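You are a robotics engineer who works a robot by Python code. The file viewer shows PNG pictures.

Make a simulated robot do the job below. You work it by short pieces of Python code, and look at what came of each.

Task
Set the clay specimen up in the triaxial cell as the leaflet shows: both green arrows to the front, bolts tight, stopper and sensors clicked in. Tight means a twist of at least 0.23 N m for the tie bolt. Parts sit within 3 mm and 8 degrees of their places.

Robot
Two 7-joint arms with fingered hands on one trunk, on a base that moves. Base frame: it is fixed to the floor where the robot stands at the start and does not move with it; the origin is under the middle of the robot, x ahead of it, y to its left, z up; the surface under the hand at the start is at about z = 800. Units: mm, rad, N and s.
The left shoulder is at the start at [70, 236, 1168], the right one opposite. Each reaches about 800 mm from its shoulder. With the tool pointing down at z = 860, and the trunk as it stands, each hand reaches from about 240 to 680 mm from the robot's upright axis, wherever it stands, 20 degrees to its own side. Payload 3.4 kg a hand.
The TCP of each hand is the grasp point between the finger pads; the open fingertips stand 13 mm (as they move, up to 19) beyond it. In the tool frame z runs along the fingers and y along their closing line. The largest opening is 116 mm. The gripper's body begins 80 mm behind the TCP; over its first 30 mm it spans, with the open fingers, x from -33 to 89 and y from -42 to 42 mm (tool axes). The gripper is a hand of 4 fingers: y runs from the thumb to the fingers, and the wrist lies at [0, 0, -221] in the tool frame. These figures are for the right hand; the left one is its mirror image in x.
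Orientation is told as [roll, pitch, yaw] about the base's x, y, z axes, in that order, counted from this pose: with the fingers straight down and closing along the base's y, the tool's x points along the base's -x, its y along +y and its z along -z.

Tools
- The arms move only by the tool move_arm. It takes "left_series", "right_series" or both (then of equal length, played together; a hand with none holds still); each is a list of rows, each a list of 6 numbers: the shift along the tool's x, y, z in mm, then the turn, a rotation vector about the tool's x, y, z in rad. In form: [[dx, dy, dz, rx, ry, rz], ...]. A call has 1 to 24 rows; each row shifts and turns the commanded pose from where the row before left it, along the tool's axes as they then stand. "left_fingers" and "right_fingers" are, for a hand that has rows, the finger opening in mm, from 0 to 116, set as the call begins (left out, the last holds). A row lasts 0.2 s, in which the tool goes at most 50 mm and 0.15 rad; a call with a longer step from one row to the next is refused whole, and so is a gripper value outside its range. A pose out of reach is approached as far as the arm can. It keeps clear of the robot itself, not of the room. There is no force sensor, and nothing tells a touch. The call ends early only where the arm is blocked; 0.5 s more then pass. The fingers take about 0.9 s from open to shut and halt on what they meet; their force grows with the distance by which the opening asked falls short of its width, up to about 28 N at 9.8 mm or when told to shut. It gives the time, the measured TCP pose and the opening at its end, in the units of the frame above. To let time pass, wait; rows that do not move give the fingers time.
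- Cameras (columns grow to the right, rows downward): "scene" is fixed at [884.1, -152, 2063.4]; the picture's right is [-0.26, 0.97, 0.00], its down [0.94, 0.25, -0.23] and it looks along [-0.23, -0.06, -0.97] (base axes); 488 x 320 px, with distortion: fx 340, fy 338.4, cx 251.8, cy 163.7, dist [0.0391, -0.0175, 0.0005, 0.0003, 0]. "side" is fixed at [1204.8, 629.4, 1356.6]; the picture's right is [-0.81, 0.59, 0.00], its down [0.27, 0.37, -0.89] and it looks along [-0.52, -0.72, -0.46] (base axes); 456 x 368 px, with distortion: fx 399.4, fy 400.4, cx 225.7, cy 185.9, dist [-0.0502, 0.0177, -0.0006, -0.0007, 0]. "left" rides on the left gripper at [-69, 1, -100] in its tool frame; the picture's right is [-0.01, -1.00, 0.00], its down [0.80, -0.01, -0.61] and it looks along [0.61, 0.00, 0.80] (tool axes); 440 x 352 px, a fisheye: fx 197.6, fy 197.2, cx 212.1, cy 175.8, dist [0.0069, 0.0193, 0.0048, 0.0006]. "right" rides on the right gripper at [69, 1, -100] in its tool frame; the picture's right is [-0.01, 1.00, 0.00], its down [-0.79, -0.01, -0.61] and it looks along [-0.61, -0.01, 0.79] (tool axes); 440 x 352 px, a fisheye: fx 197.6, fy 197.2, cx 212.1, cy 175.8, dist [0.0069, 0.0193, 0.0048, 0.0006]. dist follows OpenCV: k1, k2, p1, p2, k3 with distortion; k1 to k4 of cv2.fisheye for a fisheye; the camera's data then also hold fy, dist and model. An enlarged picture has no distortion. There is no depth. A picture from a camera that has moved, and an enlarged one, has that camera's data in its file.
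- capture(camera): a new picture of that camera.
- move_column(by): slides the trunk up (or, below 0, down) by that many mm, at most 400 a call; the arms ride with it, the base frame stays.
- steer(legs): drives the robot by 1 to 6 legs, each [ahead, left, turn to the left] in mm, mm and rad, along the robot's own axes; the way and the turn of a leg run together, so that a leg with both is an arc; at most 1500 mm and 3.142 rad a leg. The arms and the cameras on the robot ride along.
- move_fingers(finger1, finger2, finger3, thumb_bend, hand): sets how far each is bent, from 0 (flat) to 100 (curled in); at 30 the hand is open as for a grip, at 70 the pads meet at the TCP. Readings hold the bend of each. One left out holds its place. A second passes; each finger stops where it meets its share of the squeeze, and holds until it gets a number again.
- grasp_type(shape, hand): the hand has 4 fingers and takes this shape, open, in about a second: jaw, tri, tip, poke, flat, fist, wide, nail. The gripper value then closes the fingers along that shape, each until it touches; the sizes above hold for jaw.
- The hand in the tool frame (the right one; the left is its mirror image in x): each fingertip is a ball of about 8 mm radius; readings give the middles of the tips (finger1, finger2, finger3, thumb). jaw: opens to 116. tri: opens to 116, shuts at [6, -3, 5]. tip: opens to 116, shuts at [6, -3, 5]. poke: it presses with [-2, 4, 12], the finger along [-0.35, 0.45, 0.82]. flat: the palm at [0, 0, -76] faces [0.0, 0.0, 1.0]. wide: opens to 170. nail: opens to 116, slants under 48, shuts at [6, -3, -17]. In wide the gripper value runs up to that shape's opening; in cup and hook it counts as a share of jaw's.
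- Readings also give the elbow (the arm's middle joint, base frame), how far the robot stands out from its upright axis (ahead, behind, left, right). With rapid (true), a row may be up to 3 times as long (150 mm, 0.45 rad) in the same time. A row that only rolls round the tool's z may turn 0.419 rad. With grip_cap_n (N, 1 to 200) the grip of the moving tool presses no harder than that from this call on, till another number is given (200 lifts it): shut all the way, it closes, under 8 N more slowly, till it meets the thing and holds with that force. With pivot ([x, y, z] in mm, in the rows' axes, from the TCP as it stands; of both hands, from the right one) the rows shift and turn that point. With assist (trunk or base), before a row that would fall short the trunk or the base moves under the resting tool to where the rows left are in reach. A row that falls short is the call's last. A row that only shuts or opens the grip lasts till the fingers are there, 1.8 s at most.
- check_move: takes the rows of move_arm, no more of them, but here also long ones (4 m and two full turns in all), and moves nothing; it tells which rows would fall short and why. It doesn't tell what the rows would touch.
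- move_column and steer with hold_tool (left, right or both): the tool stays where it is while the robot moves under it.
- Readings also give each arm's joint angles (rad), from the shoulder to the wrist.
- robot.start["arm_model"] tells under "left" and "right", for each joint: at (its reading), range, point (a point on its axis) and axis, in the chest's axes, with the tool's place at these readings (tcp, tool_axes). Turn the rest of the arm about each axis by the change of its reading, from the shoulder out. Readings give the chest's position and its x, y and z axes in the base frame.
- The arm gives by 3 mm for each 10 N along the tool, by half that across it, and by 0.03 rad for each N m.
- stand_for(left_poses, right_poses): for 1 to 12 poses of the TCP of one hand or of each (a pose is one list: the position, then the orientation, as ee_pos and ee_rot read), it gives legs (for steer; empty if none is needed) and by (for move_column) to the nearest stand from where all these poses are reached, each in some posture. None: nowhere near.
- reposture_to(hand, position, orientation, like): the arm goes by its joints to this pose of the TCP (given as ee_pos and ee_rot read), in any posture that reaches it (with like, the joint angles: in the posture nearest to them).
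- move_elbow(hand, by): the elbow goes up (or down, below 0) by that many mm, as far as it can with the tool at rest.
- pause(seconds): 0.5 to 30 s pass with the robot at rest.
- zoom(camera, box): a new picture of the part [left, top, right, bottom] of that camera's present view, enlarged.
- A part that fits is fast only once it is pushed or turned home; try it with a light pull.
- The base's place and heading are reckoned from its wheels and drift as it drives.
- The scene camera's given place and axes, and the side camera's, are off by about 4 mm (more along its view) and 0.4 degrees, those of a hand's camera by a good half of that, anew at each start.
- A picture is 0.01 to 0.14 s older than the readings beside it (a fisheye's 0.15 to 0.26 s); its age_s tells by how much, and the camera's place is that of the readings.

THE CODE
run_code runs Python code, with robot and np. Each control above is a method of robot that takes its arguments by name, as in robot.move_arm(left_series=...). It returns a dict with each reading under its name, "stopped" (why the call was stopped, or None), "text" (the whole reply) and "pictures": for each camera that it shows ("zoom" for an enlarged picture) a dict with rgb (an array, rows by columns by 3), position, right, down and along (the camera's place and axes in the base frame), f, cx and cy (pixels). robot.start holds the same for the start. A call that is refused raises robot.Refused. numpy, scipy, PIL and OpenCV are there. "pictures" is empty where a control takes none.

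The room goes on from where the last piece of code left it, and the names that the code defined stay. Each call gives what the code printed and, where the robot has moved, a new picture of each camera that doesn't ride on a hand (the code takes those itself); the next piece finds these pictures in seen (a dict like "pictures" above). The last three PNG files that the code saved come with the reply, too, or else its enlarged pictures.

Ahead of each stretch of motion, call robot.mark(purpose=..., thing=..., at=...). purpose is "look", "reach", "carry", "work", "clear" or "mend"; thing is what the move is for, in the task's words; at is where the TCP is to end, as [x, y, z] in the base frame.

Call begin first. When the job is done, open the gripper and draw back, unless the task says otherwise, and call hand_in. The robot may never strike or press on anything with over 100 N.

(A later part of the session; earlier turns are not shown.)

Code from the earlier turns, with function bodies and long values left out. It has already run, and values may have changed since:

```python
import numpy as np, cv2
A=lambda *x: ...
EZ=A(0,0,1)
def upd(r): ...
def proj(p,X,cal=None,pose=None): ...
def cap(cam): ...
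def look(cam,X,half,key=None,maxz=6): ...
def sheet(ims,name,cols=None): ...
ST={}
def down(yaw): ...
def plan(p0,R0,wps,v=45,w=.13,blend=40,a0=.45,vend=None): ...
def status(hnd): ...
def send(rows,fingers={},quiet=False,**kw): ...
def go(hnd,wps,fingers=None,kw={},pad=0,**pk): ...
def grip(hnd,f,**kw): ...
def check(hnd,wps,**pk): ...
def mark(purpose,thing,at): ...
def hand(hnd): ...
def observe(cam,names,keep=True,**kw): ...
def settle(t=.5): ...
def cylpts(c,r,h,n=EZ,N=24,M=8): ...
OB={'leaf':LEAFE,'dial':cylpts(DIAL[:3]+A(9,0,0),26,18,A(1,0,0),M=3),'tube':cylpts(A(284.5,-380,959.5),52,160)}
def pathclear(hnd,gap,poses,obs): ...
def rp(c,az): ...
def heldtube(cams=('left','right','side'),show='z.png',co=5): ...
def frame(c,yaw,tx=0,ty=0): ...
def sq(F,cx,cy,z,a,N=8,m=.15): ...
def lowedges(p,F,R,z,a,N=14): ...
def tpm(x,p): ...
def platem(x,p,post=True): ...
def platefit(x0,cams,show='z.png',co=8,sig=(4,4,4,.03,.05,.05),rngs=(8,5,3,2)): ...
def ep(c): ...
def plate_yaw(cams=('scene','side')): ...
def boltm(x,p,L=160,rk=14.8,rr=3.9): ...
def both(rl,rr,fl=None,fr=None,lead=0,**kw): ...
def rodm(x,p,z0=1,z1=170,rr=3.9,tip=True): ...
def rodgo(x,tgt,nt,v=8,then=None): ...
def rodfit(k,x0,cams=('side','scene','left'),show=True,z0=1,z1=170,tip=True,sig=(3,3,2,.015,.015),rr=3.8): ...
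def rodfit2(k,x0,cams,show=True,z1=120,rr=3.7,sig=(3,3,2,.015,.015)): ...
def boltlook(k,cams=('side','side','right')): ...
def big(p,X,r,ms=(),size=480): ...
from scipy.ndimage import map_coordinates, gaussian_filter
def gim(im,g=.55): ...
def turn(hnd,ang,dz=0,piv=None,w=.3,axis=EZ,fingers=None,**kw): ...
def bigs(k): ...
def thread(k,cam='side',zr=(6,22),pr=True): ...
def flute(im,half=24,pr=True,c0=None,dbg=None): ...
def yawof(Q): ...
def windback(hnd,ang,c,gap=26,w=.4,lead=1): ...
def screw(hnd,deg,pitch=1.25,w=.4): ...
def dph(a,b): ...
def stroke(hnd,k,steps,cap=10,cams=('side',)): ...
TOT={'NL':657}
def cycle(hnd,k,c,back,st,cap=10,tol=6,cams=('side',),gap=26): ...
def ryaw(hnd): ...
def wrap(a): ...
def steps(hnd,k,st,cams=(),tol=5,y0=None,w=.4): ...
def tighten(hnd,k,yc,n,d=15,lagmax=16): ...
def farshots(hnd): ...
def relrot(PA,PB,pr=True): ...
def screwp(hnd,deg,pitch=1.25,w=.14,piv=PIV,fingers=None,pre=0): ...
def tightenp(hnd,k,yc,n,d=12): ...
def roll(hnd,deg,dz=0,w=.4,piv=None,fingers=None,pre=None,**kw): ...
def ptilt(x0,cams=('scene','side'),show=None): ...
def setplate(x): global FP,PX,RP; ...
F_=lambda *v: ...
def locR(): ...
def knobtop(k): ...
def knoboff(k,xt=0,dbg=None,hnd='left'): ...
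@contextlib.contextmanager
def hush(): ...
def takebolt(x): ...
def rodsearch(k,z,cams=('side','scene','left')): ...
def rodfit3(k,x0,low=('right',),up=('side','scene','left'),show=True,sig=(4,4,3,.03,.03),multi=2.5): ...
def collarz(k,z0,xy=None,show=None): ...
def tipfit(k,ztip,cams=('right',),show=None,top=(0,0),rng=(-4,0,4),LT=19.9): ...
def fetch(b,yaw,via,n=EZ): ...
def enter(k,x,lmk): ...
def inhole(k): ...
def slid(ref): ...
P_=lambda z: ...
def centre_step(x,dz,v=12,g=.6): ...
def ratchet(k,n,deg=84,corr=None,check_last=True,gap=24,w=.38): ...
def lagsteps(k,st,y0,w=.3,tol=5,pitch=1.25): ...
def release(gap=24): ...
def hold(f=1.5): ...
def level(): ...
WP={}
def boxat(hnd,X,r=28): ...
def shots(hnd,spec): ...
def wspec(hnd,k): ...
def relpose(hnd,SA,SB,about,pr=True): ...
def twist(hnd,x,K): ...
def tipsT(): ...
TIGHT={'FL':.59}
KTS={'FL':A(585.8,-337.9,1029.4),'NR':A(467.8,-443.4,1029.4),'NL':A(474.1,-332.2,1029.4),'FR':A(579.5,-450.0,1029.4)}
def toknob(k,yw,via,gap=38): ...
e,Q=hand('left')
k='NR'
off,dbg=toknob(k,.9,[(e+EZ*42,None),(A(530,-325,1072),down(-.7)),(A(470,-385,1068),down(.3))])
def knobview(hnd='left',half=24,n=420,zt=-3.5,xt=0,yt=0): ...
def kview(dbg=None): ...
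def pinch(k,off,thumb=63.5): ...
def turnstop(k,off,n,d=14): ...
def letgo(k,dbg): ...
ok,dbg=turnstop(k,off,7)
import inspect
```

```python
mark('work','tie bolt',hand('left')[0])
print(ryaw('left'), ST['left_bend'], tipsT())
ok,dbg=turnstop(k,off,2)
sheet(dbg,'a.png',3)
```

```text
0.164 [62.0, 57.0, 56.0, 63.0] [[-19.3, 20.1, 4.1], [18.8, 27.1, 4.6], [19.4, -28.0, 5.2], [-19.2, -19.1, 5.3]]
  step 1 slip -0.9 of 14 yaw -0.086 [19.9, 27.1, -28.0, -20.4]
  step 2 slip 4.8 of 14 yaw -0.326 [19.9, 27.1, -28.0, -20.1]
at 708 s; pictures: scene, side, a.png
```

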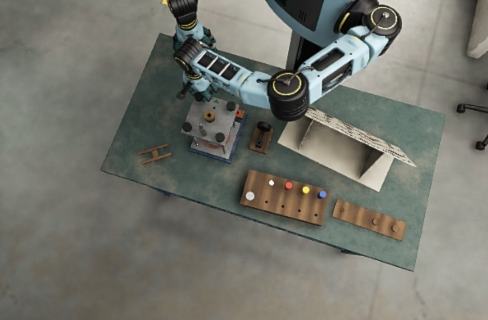

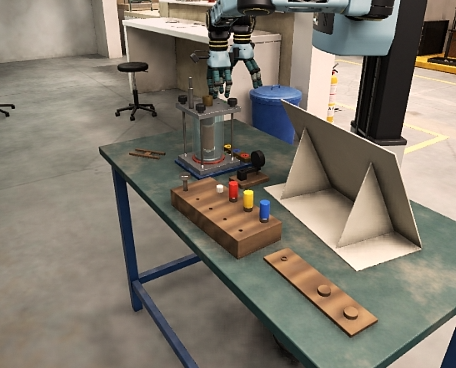

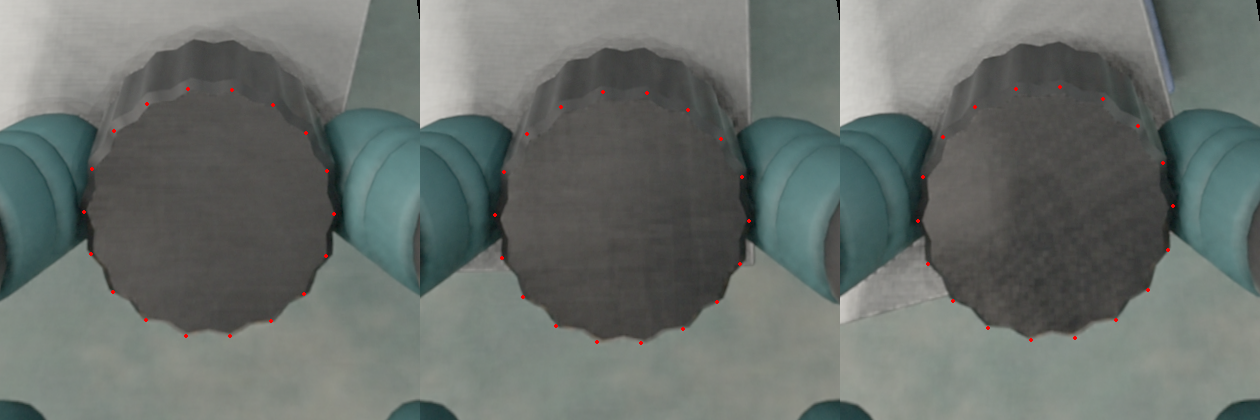

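```python
ok,dbg=turnstop(k,off,2)
sheet(dbg,'a.png',3); level()
```

```text
  step 1 slip 7.8 of 14 yaw -0.582 [19.1, 27.1, -28.0, -21.6]
  step 2 slip 11.6 of 14 yaw -0.815 [20.1, 27.1, -28.0, -19.4]
  plate z 1005.71 tilt [0.3 9.9] 0.79
at 711 s; pictures: scene, side, a.png
```

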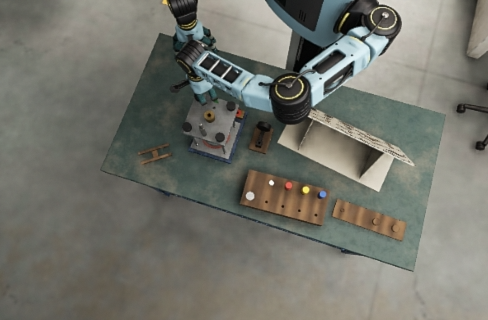

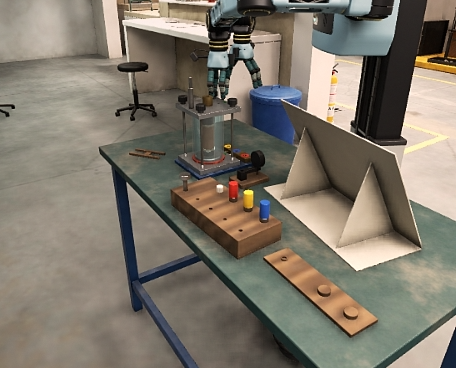

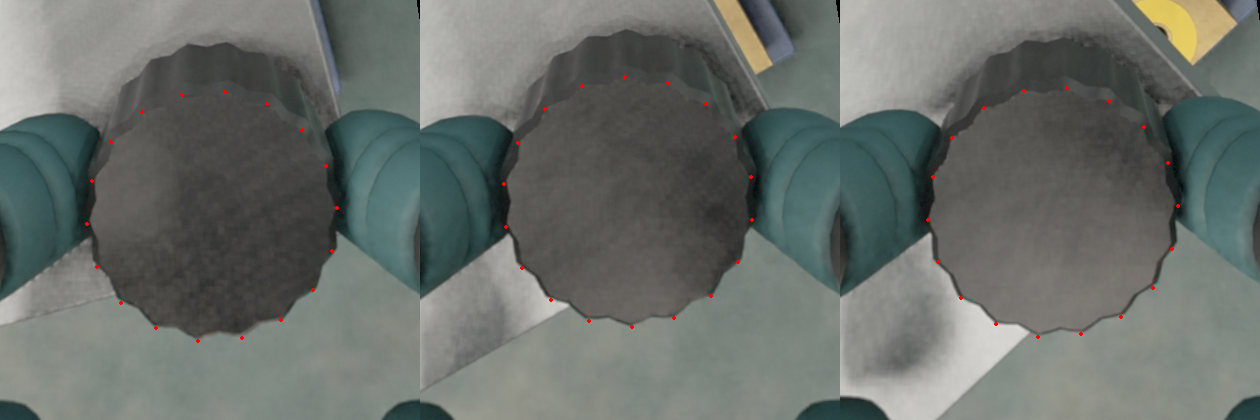

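```python
dbg=[]; off=letgo(k,dbg); level(); print(TIGHT,WP)
sheet(dbg,'a.png',3)
```

```text
turn mrad [-0.19 -0.85 -2.15] shift mm [ 0.01 -0.47 -0.39] far 93 0.34 near 24 0.30
  wrist 0.07 N m, side force [-2.3 -2.1] N (tool), on the knob 0.03 N m
   knob in tool x -18.9 y 0.8 top z -4.6 r 14.2 phase 4.3
  world phase 17.4, before 17.8
  plate z 1005.76 tilt [-1.1  8.3] 0.79
{'FL': 0.59, 'NR': np.float64(0.031032145153085076)} {'FL': np.float64(11.926348578066694), 'NR': np.float64(17.366838370383867)}
at 713 s; pictures: scene, side, a.png
```

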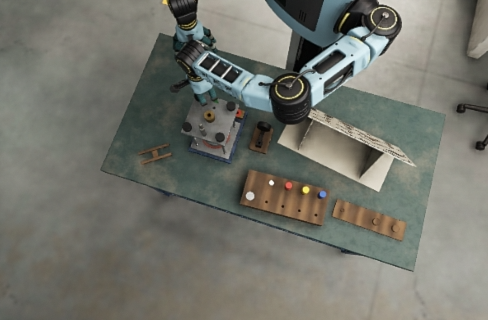

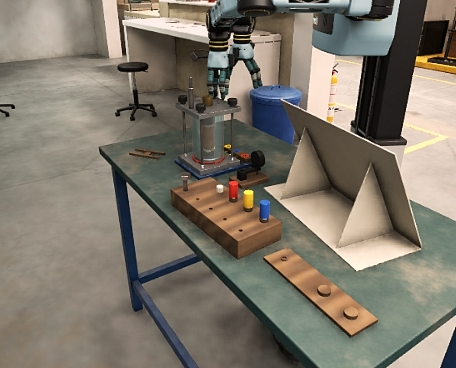

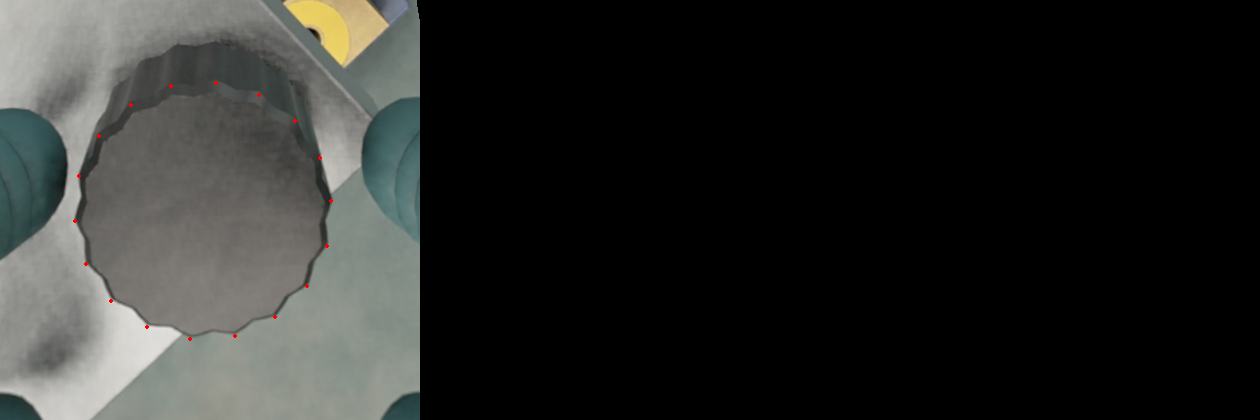

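```python
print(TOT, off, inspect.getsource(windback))
e,Q=hand('left')
K=KTS['NR']
fine=[(K+down(y)[:,0]*19-EZ*3.4,down(y)) for y in np.linspace(-.8,.9,20)]
print({a:b[0] for a,b in pathclear('left',38,fine,{n_:OB[n_] for n_ in('post','bush','kFL','kFR','kNL','kNR')}).items()})
print(e,K+down(ryaw('left'))[:,0]*19-EZ*3.4)
```

```text
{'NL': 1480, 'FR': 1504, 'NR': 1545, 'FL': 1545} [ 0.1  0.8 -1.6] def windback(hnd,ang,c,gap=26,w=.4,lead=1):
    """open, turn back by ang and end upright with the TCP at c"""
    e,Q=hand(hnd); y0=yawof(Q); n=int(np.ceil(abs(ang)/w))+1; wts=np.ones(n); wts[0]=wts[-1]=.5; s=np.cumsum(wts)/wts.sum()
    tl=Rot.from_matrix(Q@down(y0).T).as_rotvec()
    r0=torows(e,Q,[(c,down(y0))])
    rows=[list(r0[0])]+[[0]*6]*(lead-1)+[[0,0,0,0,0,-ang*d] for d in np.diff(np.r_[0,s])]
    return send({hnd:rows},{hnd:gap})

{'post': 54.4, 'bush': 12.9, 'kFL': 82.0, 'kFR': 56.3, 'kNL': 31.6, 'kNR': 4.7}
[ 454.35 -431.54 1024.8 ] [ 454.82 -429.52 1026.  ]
at 713 s; pictures: none, as the robot has not moved
```

```python
mark('work','tie bolt',K+down(.4)[:,0]*19-EZ*3.4)
r=roll('left',-70,dz=-0.8,piv=[-19+off[0],off[1],4.5],w=.135); settle(); print(r['stopped'])
dbg=[]; off,ph=knoboff(k,xt=-19,dbg=dbg); print('world phase',(ph+np.degrees(ryaw('left')))%20)
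assert np.linalg.norm(off[:2])<2.5
pinch(k,off,thumb=80)
ok,d2=turnstop(k,off,3)
sheet(dbg+d2,'a.png',3); level()
```

```text
left p [ 450.92 -451.01 1027.1 ] rpy [ -4.  -2. 407.] gap 38.1 elb [ 528. -165. 1328.] q [ 1.62 -0.04 -1.86  1.37 -1.47  1.3   0.78] leaf 201 chestz 1323.7 t 715.5 
None
   knob in tool x -19.1 y 0.9 top z -2.8 r 14.4 phase 14.9
world phase 17.881614477089904
[[-18.8, 24.4, 5.0], [18.9, 27.6, 5.1], [19.1, -28.5, 4.7], [-18.8, -15.4, 5.1]] [59.0, 57.0, 56.0, 66.0]
  turn mrad [2.32 0.66 5.66] shift mm [-1.1   2.49  0.62] far 72 0.40 near 14 0.41
  side force [ 0.1 18.1]
  step 1 slip 9.8 of 14 yaw 0.159 [24.4, 27.6, -28.5, -15.5]
  step 2 slip 3.0 of 14 yaw -0.084 [24.4, 27.6, -28.5, -15.5]
  plate z 1005.69 tilt [0.1 9.6] 0.77
at 721 s; pictures: scene, side, a.png
```

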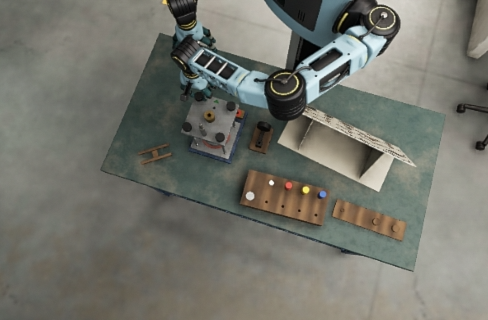

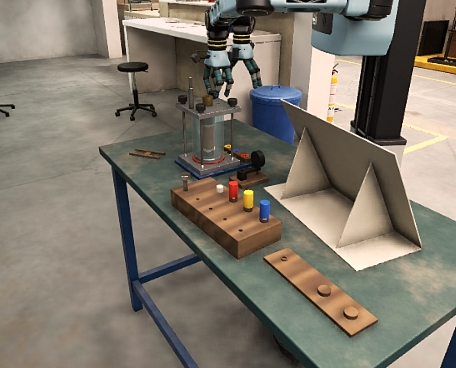

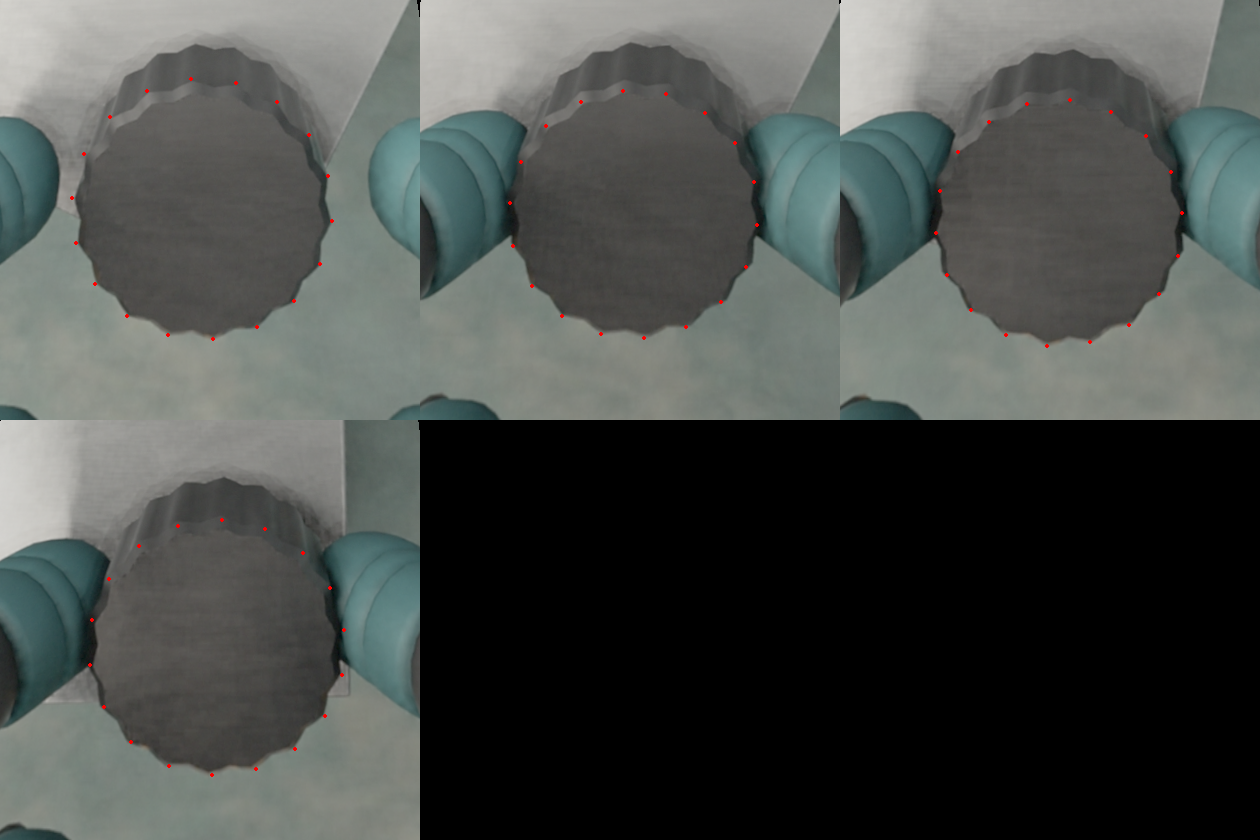

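```python
def turnstall(k,off,n,d=14,frac=.75):
    dbg=[]; ph=kview(dbg); y=ryaw('left')
    for j in range(n):
        with hush(): r=roll('left',d,dz=0.05,piv=[-19+off[0],off[1],4.5],w=.12)
        assert not r['stopped']; settle(); p2=kview(dbg); s=(p2-ph+2.5)%20-2.5; ph=p2; y2=ryaw('left')
        print('  step',j+1,'slip %.1f of %.1f'%(s,np.degrees(y-y2)),'yaw %.3f'%y2,[t[1] for t in tipsT()]); y=y2
        if s>frac*d: return True,dbg
    return False,dbg
ok,dbg=turnstall(k,off,3)
sheet(dbg,'a.png',4); level()
```

```text
step 1 slip 3.1 of 13.9 yaw -0.327 [24.4, 27.6, -28.5, -15.5]
  step 2 slip 4.3 of 14.3 yaw -0.576 [24.4, 27.6, -28.5, -15.5]
  step 3 slip 4.9 of 13.6 yaw -0.814 [23.3, 27.6, -28.5, -15.5]
  plate z 1005.86 tilt [ 1.3 -2.8] 0.72
at 726 s; pictures: scene, side, a.png
```

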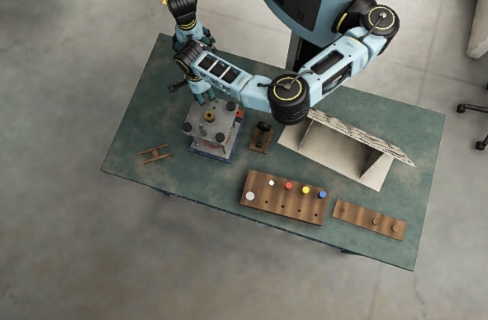

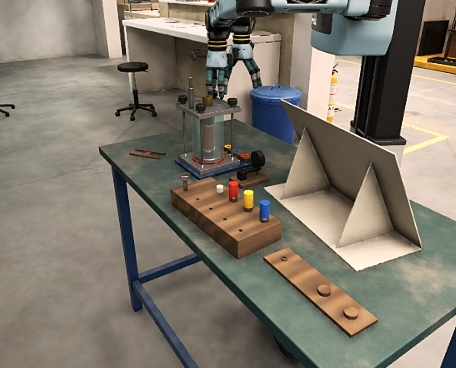

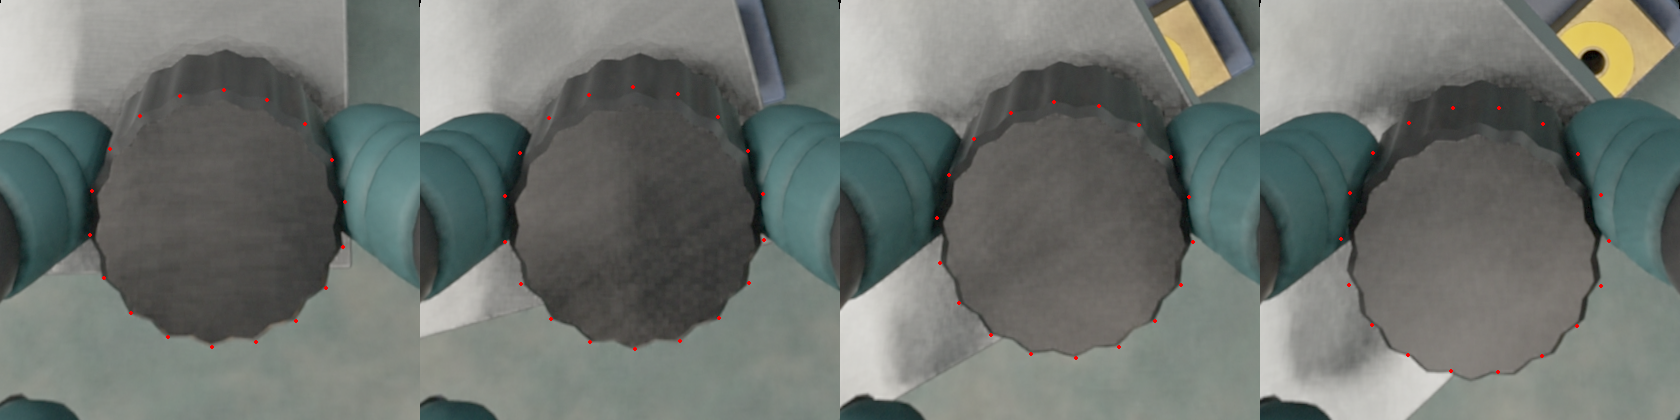

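```python
pR0=cap('right') 
dbg=[]; off=letgo(k,dbg); level(); print(TIGHT,WP)
sheet(dbg,'a.png',3)
```

```text
turn mrad [ 5.31 -0.01 -4.23] shift mm [-0.27  3.8  -0.26] far 67 0.86 near 13 0.68
  wrist 0.14 N m, side force [19.7 16. ] N (tool), on the knob 0.43 N m
   knob in tool x -17.0 y 1.0 top z -3.5 r 14.3 phase 9.1
  world phase 1.9, before 17.4
  plate z 1005.75 tilt [-1.7  8.3] 0.75
{'FL': 0.59, 'NR': np.float64(0.43412403277411127)} {'FL': np.float64(11.926348578066694), 'NR': np.float64(1.9075610190125332)}
at 728 s; pictures: scene, side, a.png
```

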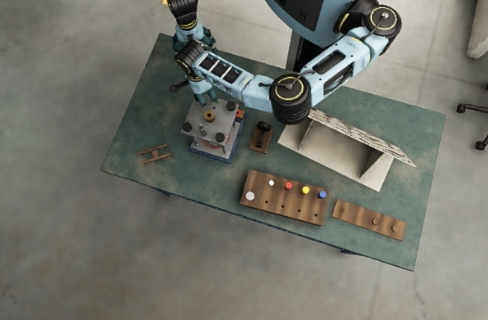

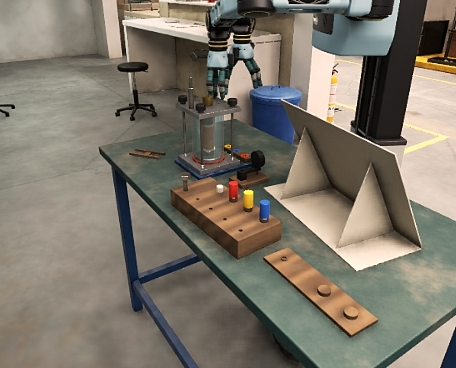

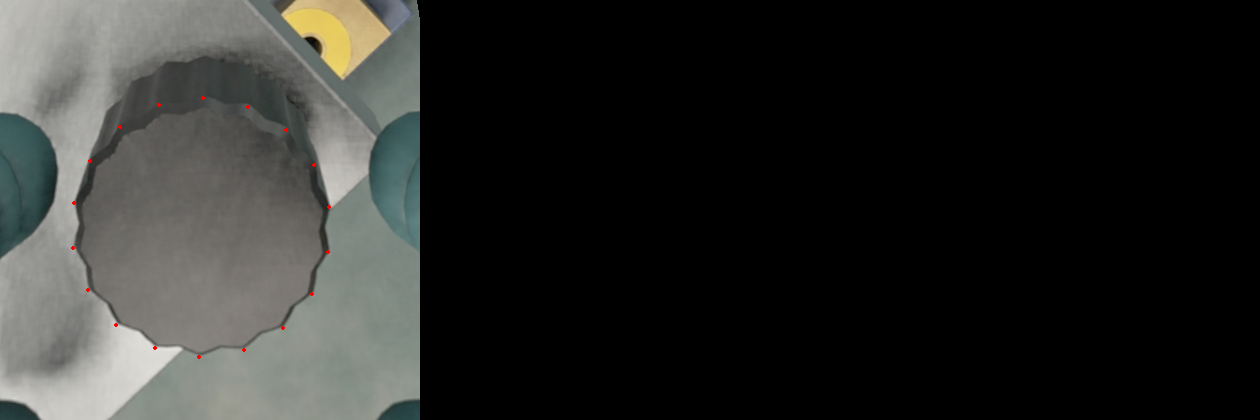

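```python
print({a:b.round(1) for a,b in KTS.items()})
pR=cap('right')
o=observe('right',['py','pb','pr'],name='o.png',tol=3,minq=.7); print(o)
e,Q=hand('left'); k='FR'; TOT[k]=1545; yw=2.5
e1=KTS[k]+down(yw)[:,0]*19-EZ*3.4
via=[(e+EZ*30,Q),((e+e1)/2+A(-25,-12,36),down(1.2))]
wps=[*via,(e1+EZ*32,down(yw)),(e1,down(yw))]
fine=plan(e,Q,wps,v=5,w=.05,blend=14); cl=pathclear('left',38,fine,{n_:OB[n_] for n_ in('post','bush','kFL','kFR','kNL','kNR')}); print({a:b[0] for a,b in cl.items()})
fine=[(KTS[k]+down(y)[:,0]*19-EZ*3.4,down(y)) for y in np.linspace(2.5,.4,20)]
print([pathclear('left',32,[f],{'post':OB['post']})['post'][0] for f in fine])
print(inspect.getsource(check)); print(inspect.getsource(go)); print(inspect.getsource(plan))
```

```text
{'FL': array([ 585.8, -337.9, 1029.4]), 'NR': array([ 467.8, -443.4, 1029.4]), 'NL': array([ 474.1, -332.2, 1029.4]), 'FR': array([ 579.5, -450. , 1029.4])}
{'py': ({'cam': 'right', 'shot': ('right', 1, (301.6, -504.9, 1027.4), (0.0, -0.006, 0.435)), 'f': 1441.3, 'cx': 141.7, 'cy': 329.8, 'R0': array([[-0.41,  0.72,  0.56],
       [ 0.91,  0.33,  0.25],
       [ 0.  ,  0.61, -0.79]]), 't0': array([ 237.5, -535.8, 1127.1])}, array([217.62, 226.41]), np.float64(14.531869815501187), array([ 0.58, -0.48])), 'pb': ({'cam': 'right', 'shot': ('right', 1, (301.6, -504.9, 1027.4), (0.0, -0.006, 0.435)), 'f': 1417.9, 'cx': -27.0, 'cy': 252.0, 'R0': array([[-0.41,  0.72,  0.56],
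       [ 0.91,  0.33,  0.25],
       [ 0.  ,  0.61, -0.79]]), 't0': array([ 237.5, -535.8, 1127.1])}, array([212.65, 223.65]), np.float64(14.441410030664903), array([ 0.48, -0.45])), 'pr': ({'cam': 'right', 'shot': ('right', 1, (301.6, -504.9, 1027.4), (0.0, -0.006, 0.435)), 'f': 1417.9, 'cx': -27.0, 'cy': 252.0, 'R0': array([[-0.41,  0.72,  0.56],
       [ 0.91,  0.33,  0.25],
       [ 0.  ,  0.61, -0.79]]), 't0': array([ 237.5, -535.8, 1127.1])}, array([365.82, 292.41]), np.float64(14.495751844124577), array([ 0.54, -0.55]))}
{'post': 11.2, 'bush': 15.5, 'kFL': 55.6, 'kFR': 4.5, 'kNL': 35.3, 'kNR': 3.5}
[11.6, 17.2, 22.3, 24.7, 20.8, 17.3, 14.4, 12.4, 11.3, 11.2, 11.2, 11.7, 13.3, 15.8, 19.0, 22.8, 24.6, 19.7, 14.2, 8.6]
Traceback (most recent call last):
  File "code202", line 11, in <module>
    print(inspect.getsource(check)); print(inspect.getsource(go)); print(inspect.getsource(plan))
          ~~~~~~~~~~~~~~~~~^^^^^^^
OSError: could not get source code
at 728 s; pictures: o.png
```

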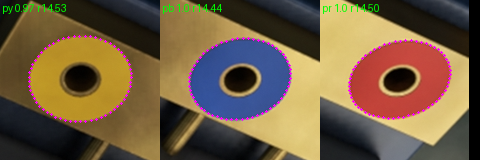

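```python
off,dbg=toknob('FR',2.5,via)
sheet(dbg,'a.png',3)
```

```text
{'post': 11.2, 'bush': 15.5, 'kFL': 55.6, 'kFR': 4.5, 'kNL': 35.3, 'kNR': 3.5}
left p [ 593.77 -458.22 1046.1 ] rpy [   2.   -1. 2503.] gap 38.6 elb [ 529. -165. 1332.] q [ 1.63 -0.04 -1.92  0.9  -1.3   1.33  2.38] leaf 203 chestz 1325.1 t 735.5 
   knob in tool x -16.9 y 1.8 top z 16.8 r 14.4 phase 3.3
left p [ 594.89 -462.01 1027.2 ] rpy [   0.    0. 2503.] gap 38.6 elb [ 524. -171. 1319.] q [ 1.59 -0.07 -1.94  0.85 -1.31  1.31  2.36] leaf 195 chestz 1325.1 t 737.1 
   knob in tool x -18.9 y -1.1 top z -2.2 r 14.5 phase 2.9
world phase 5.9
at 738 s; pictures: scene, side, a.png
```

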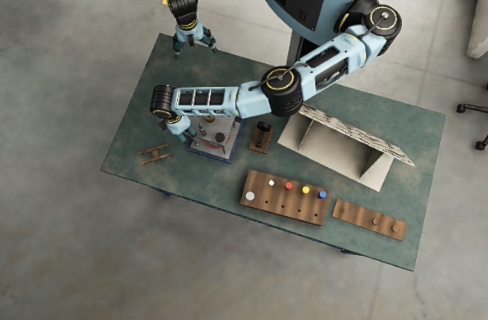

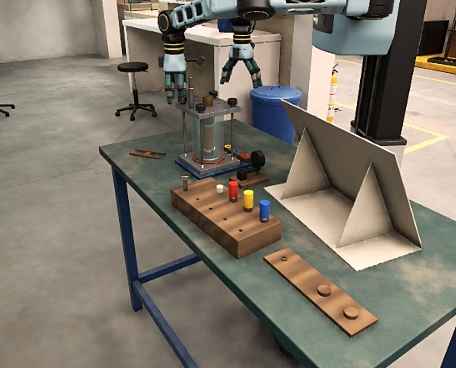

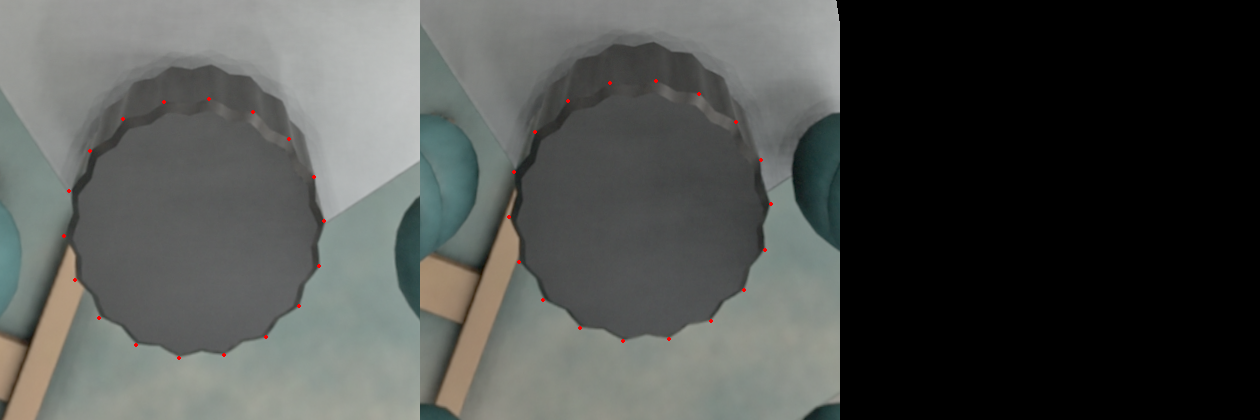

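```python
import io,contextlib
def kv2(xt,dbg=None):
    t=tipsT(); yt=(t[0][1]+t[3][1])/2; best=None
    for it in range(3):
        s=io.StringIO(); d=[]
        with contextlib.redirect_stdout(s): ph=flute(knobview(xt=xt,yt=yt),dbg=d)
        w=s.getvalue().split(); cx,cy=float(w[2]),float(w[3]); xt+=cy
        if abs(cy)<.7: break
    if dbg is not None: dbg+=d
    return ph,xt
def turnstall(k,off,steps,ymin):
    dbg=[]; ph,x0=kv2(-19+off[0],dbg); xt=x0; y=ryaw('left'); tot=0
    for j,d in enumerate(steps):
        if y-np.radians(d)<ymin: break
        with hush(): r=roll('left',d,dz=0.05,piv=[-19+off[0],off[1],4.5],w=.125)
        assert not r['stopped']; settle(); p2,x2=kv2(xt,dbg); s=(p2-ph+2.5)%20-2.5; ph=p2; y2=ryaw('left'); dd=np.degrees(y-y2); tot+=dd-s
        print('  step',j+1,'slip %.1f of %.1f'%(s,dd),'knob total %.0f'%tot,'drift %.1f'%(x2-x0),'yaw %.3f'%y2,[t[1] for t in tipsT()]); y=y2; xt=x2
        if x2-x0>3.4 or (s>.8*dd and j>0): return True,dbg
    return False,dbg
mark('work','tie bolt',KTS[k]+down(.8)[:,0]*19-EZ*3.4)
pinch(k,off,thumb=80)
ok,dbg=turnstall(k,off,[21,21,14,14,14,14,14],.42); print(ok)
sheet(dbg,'a.png',4); level()
```

```text
[[-19.6, 23.1, 5.0], [19.6, 27.7, 6.0], [19.1, -27.2, 5.2], [-17.4, -16.4, 5.2]] [60.0, 57.0, 57.0, 65.0]
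  turn mrad [-0.84 -0.22  2.17] shift mm [-1.91 -3.44 -1.14] far 98 0.22 near 3 0.54
  side force [ 3.5 26. ]
  step 1 slip 0.1 of 21.0 knob total 21 drift -1.1 yaw 2.128 [23.1, 27.7, -27.2, -16.6]
  step 2 slip 0.3 of 21.0 knob total 42 drift -1.2 yaw 1.762 [23.1, 27.7, -27.2, -16.1]
  step 3 slip 0.4 of 14.0 knob total 55 drift -0.6 yaw 1.517 [23.1, 27.7, -27.2, -16.4]
  step 4 slip -0.1 of 14.0 knob total 69 drift -0.7 yaw 1.272 [23.1, 27.7, -27.2, -16.1]
  step 5 slip 0.5 of 14.0 knob total 83 drift -0.7 yaw 1.028 [23.1, 27.7, -27.2, -17.2]
  step 6 slip 0.2 of 14.1 knob total 97 drift -0.6 yaw 0.782 [23.1, 27.7, -27.2, -17.2]
  step 7 slip -0.1 of 14.0 knob total 111 drift -0.8 yaw 0.537 [23.1, 27.7, -27.2, -17.2]
False
  plate z 1005.68 tilt [0.3 7. ] 0.83
at 752 s; pictures: scene, side, a.png
```

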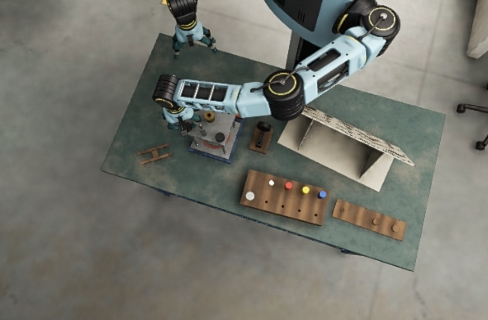

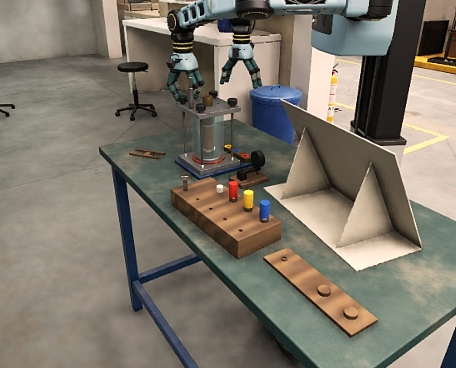

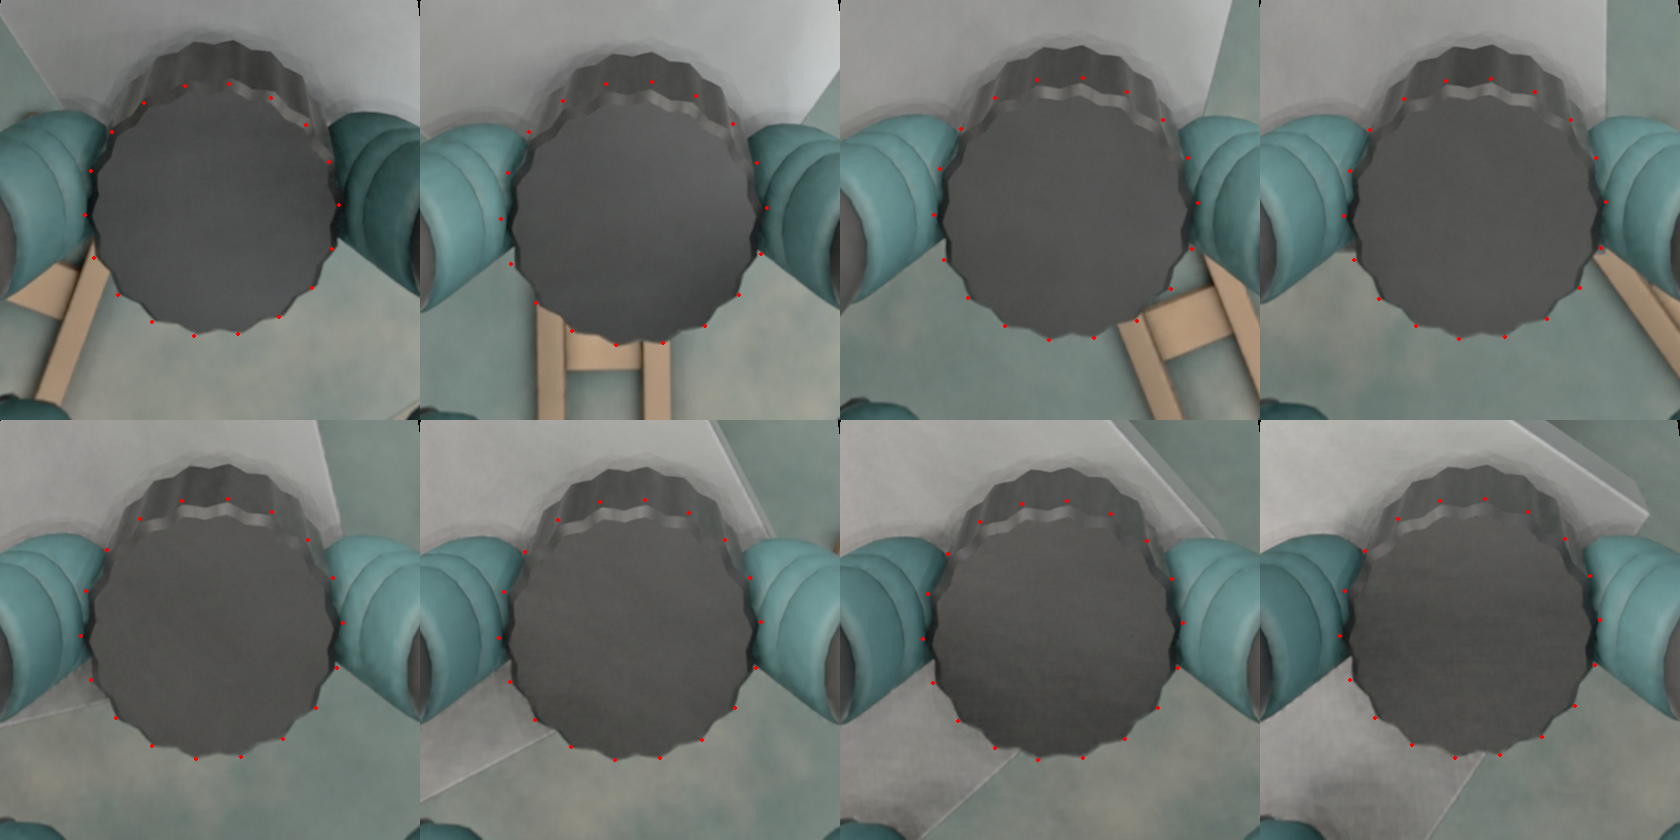

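```python
TOTA={'FR':1504+111,'NR':1545+96,'NL':1480}
def rewind(k,off,yw):
    """open and wind back about the knob in one go"""
    deg=np.degrees(yw-ryaw('left'))
    r=roll('left',-deg,dz=-0.4,piv=[-19+off[0],off[1],4.5],w=.14,fingers=38,pre=[[0]*6]*2); settle(); assert not r['stopped']
    dbg=[]; off,ph=knoboff(k,xt=-19,dbg=dbg); WP[k]=(ph+np.degrees(ryaw('left')))%20; print('world phase %.1f'%WP[k]); return off,dbg
mark('work','tie bolt',KTS[k]+down(2.3)[:,0]*19-EZ*3.4)
off,dbg=rewind(k,A(0,0,0),2.35)
sheet(dbg,'a.png',4)
```

```text
left p [ 592.99 -462.52 1025.5 ] rpy [   0.   -1. 2361.] gap 38.2 elb [ 523. -172. 1318.] q [ 1.59 -0.07 -1.94  0.85 -1.31  1.31  2.22] leaf 193 chestz 1322.4 t 756.3 
   knob in tool x -18.8 y -0.1 top z -4.2 r 14.4 phase 19.2
world phase 14.1
at 757 s; pictures: scene, side, a.png
```

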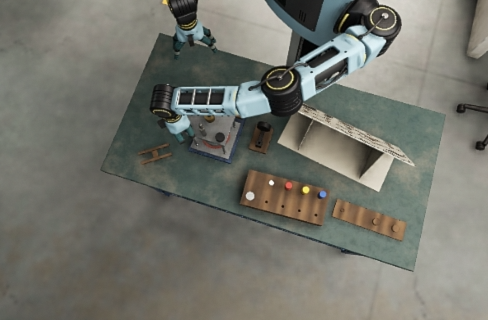

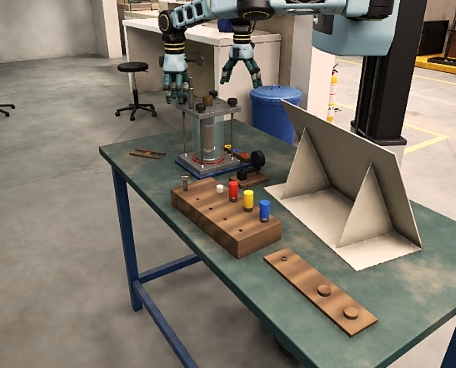

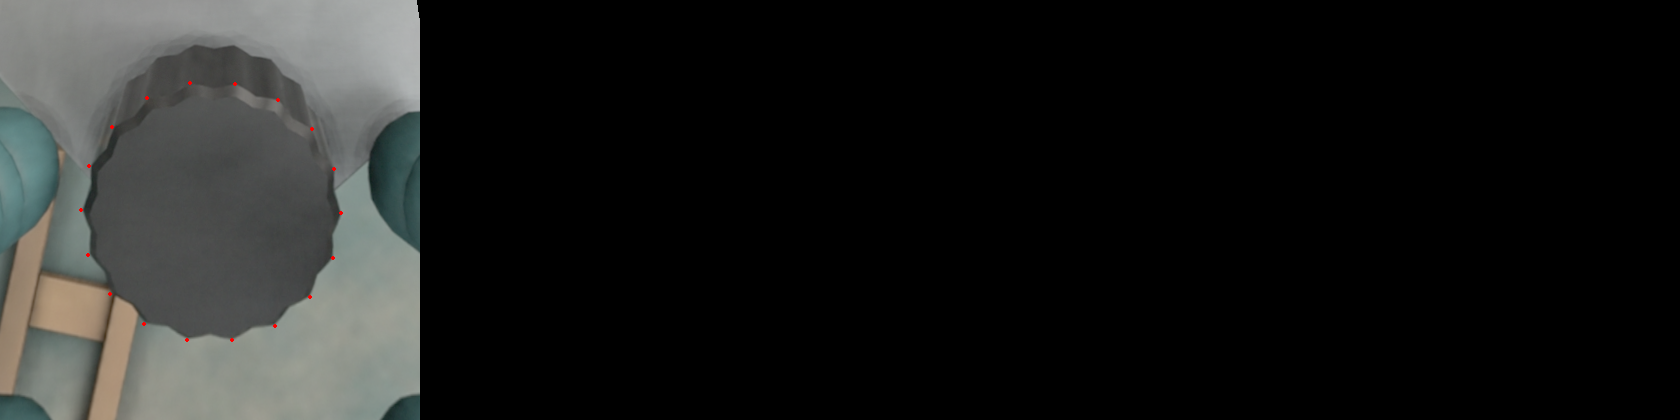

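```python
mark('work','tie bolt',KTS[k]+down(.8)[:,0]*19-EZ*3.4)
pinch(k,off,thumb=80)
ok,dbg=turnstall(k,off,[21,21,14,14,14,14],.42); print(ok)
sheet(dbg,'a.png',4); level()
```

```text
[[-18.4, 23.8, 5.6], [19.6, 27.7, 6.0], [19.3, -27.8, 4.8], [-18.7, -15.3, 4.6]] [59.0, 57.0, 56.0, 66.0]
  turn mrad [-0.17  0.21  2.5 ] shift mm [-2.39 -2.84 -0.96] far 107 0.31 near 10 1.11
  side force [ 2.1 24.7]
  step 1 slip 2.8 of 20.8 knob total 18 drift -0.4 yaw 1.990 [23.8, 27.7, -27.8, -15.3]
  step 2 slip 2.0 of 21.0 knob total 37 drift -0.1 yaw 1.624 [23.8, 27.7, -27.8, -15.3]
  step 3 slip 6.7 of 13.9 knob total 44 drift 0.6 yaw 1.381 [23.8, 27.7, -27.8, -15.4]
  step 4 slip 5.3 of 14.3 knob total 53 drift 1.3 yaw 1.132 [23.8, 27.7, -27.8, -15.4]
  step 5 slip 7.7 of 14.0 knob total 59 drift 3.5 yaw 0.888 [22.8, 27.7, -27.8, -14.4]
True
  plate z 1005.53 tilt [0.8 6.1] 0.8
at 767 s; pictures: scene, side, a.png
```

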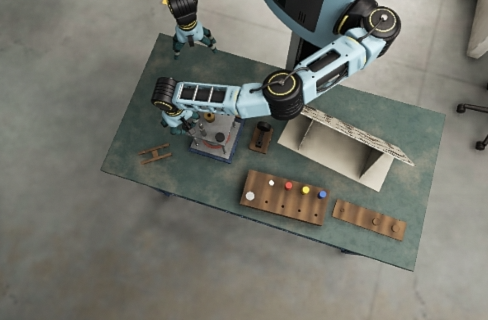

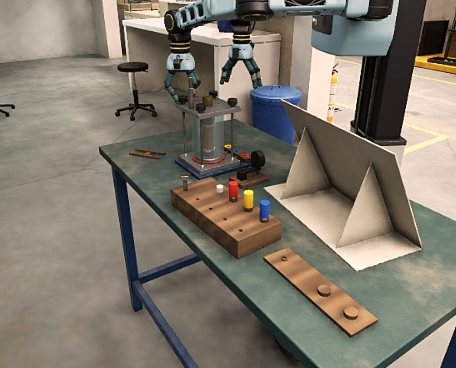

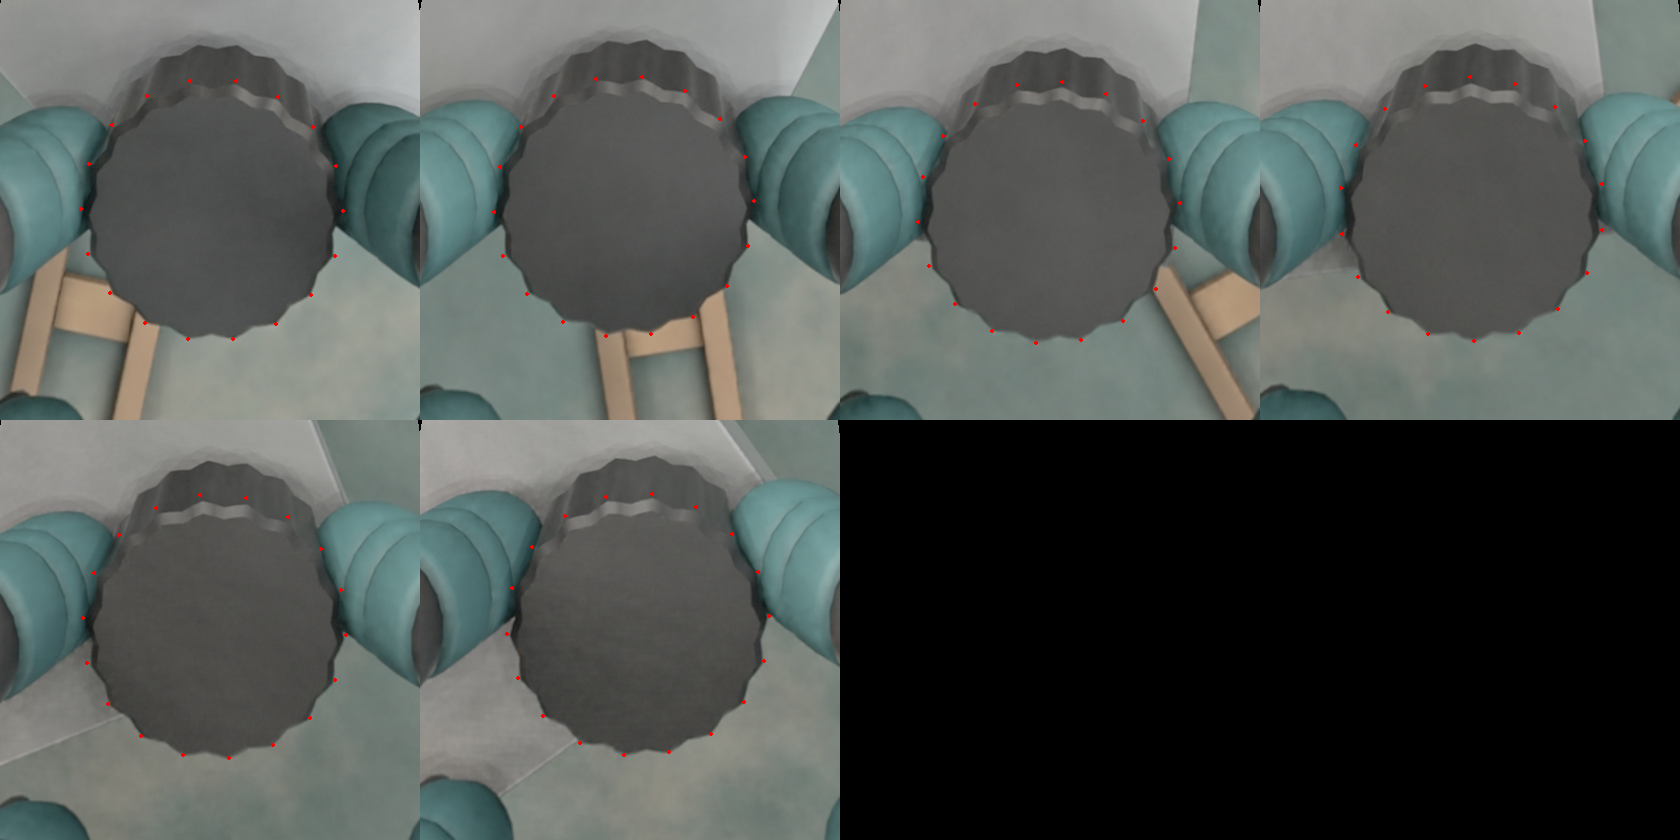

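```python
dbg=[]; off=letgo(k,dbg); level(); print(TIGHT,WP)
e,Q=hand('left'); yw=1.05
e1=KTS['NL']+down(yw)[:,0]*19-EZ*3.4
via=[(e+EZ*32,Q),(A(505,-440,1068),down(1.0))]
wps=[*via,(e1+EZ*32,down(yw)),(e1,down(yw))]
fine=plan(e,Q,wps,v=5,w=.05,blend=14); cl=pathclear('left',38,fine,{n_:OB[n_] for n_ in('post','bush','kFL','kFR','kNL','kNR')}); print({a:b[0] for a,b in cl.items()})
for y in np.arange(1.3,-2.6,-.2):
    print(round(y,2),{a:b[0] for a,b in pathclear('left',38,[(KTS['NL']+down(y)[:,0]*19-EZ*3.4,down(y))],{n_:OB[n_] for n_ in('post','bush')}).items()})
```

```text
turn mrad [ 1.55  3.17 -1.52] shift mm [-5.86 -0.39  0.23] far 106 0.28 near 4 0.41
  wrist 0.05 N m, side force [26.6 28.7] N (tool), on the knob 0.55 N m
   knob in tool x -19.0 y -1.0 top z -3.4 r 14.4 phase 3.8
  world phase 14.5, before 14.1
  plate z 1005.70 tilt [0.1 6.1] 0.82
{'FL': 0.59, 'NR': np.float64(0.43412403277411127), 'FR': np.float64(0.5542340790883977)} {'FL': np.float64(11.926348578066694), 'NR': np.float64(1.9075610190125332), 'FR': np.float64(14.530691237879253)}
{'post': 22.5, 'bush': 11.4, 'kFL': 51.0, 'kFR': 3.7, 'kNL': 4.8, 'kNR': 23.6}
1.3 {'post': 46.8, 'bush': 2.6}
1.1 {'post': 49.7, 'bush': 9.1}
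0.9 {'post': 51.1, 'bush': 13.1}
0.7 {'post': 56.4, 'bush': 12.1}
0.5 {'post': 64.7, 'bush': 14.3}
0.3 {'post': 74.9, 'bush': 19.5}
0.1 {'post': 67.3, 'bush': 26.5}
-0.1 {'post': 60.1, 'bush': 34.5}
-0.3 {'post': 55.2, 'bush': 42.4}
-0.5 {'post': 53.5, 'bush': 49.6}
-0.7 {'post': 55.1, 'bush': 55.3}
-0.9 {'post': 59.8, 'bush': 56.9}
-1.1 {'post': 67.0, 'bush': 51.6}
-1.3 {'post': 75.3, 'bush': 45.0}
-1.5 {'post': 65.1, 'bush': 37.1}
-1.7 {'post': 56.7, 'bush': 29.0}
-1.9 {'post': 51.2, 'bush': 21.7}
-2.1 {'post': 49.7, 'bush': 15.7}
-2.3 {'post': 47.1, 'bush': 12.4}
-2.5 {'post': 40.1, 'bush': 12.3}
at 768 s; pictures: scene, side, 2562_zoom.png, 2564_zoom.png, 2565_zoom.png
```

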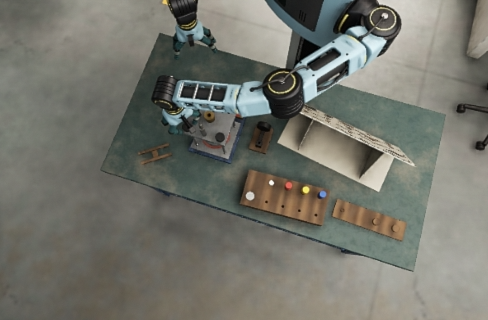

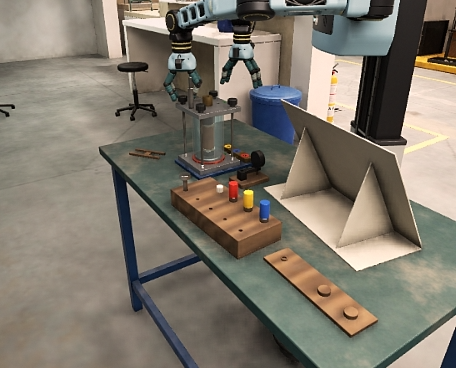

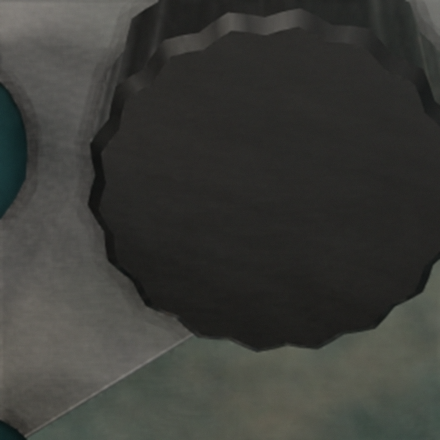

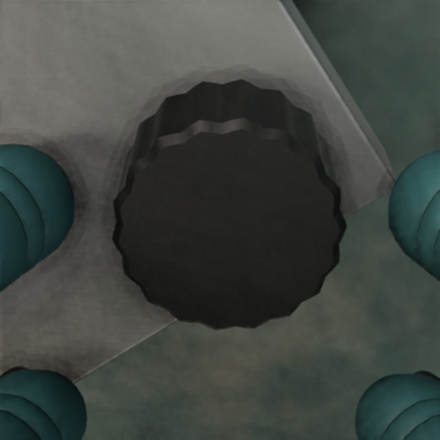

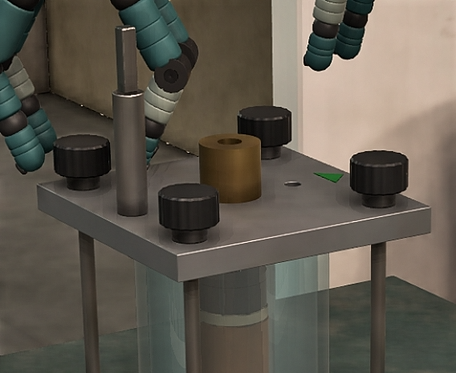

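```python
k='NL'; TOT[k]=1545
off,dbg=toknob('NL',1.05,via)
sheet(dbg,'a.png',3)
```

```text
{'post': 22.5, 'bush': 11.4, 'kFL': 51.0, 'kFR': 3.7, 'kNL': 4.8, 'kNR': 23.6}
left p [ 465.57 -349.62 1044.  ] rpy [  -2.    1. 1052.] gap 39.0 elb [ 571.  -82. 1371.] q [ 1.79  0.3  -1.96  1.87 -1.46  1.2   1.54] leaf 208 chestz 1322.6 t 770.1 
   knob in tool x -20.1 y 1.5 top z 14.7 r 14.2 phase 12.8
left p [ 464.85 -347.03 1026.6 ] rpy [  -3.    3. 1052.] gap 39.0 elb [ 571.  -85. 1363.] q [ 1.76  0.29 -1.98  1.87 -1.5   1.18  1.55] leaf 195 chestz 1322.6 t 771.9 
   knob in tool x -18.9 y -0.3 top z -2.9 r 14.5 phase 12.4
world phase 12.2
at 772 s; pictures: scene, side, a.png
```

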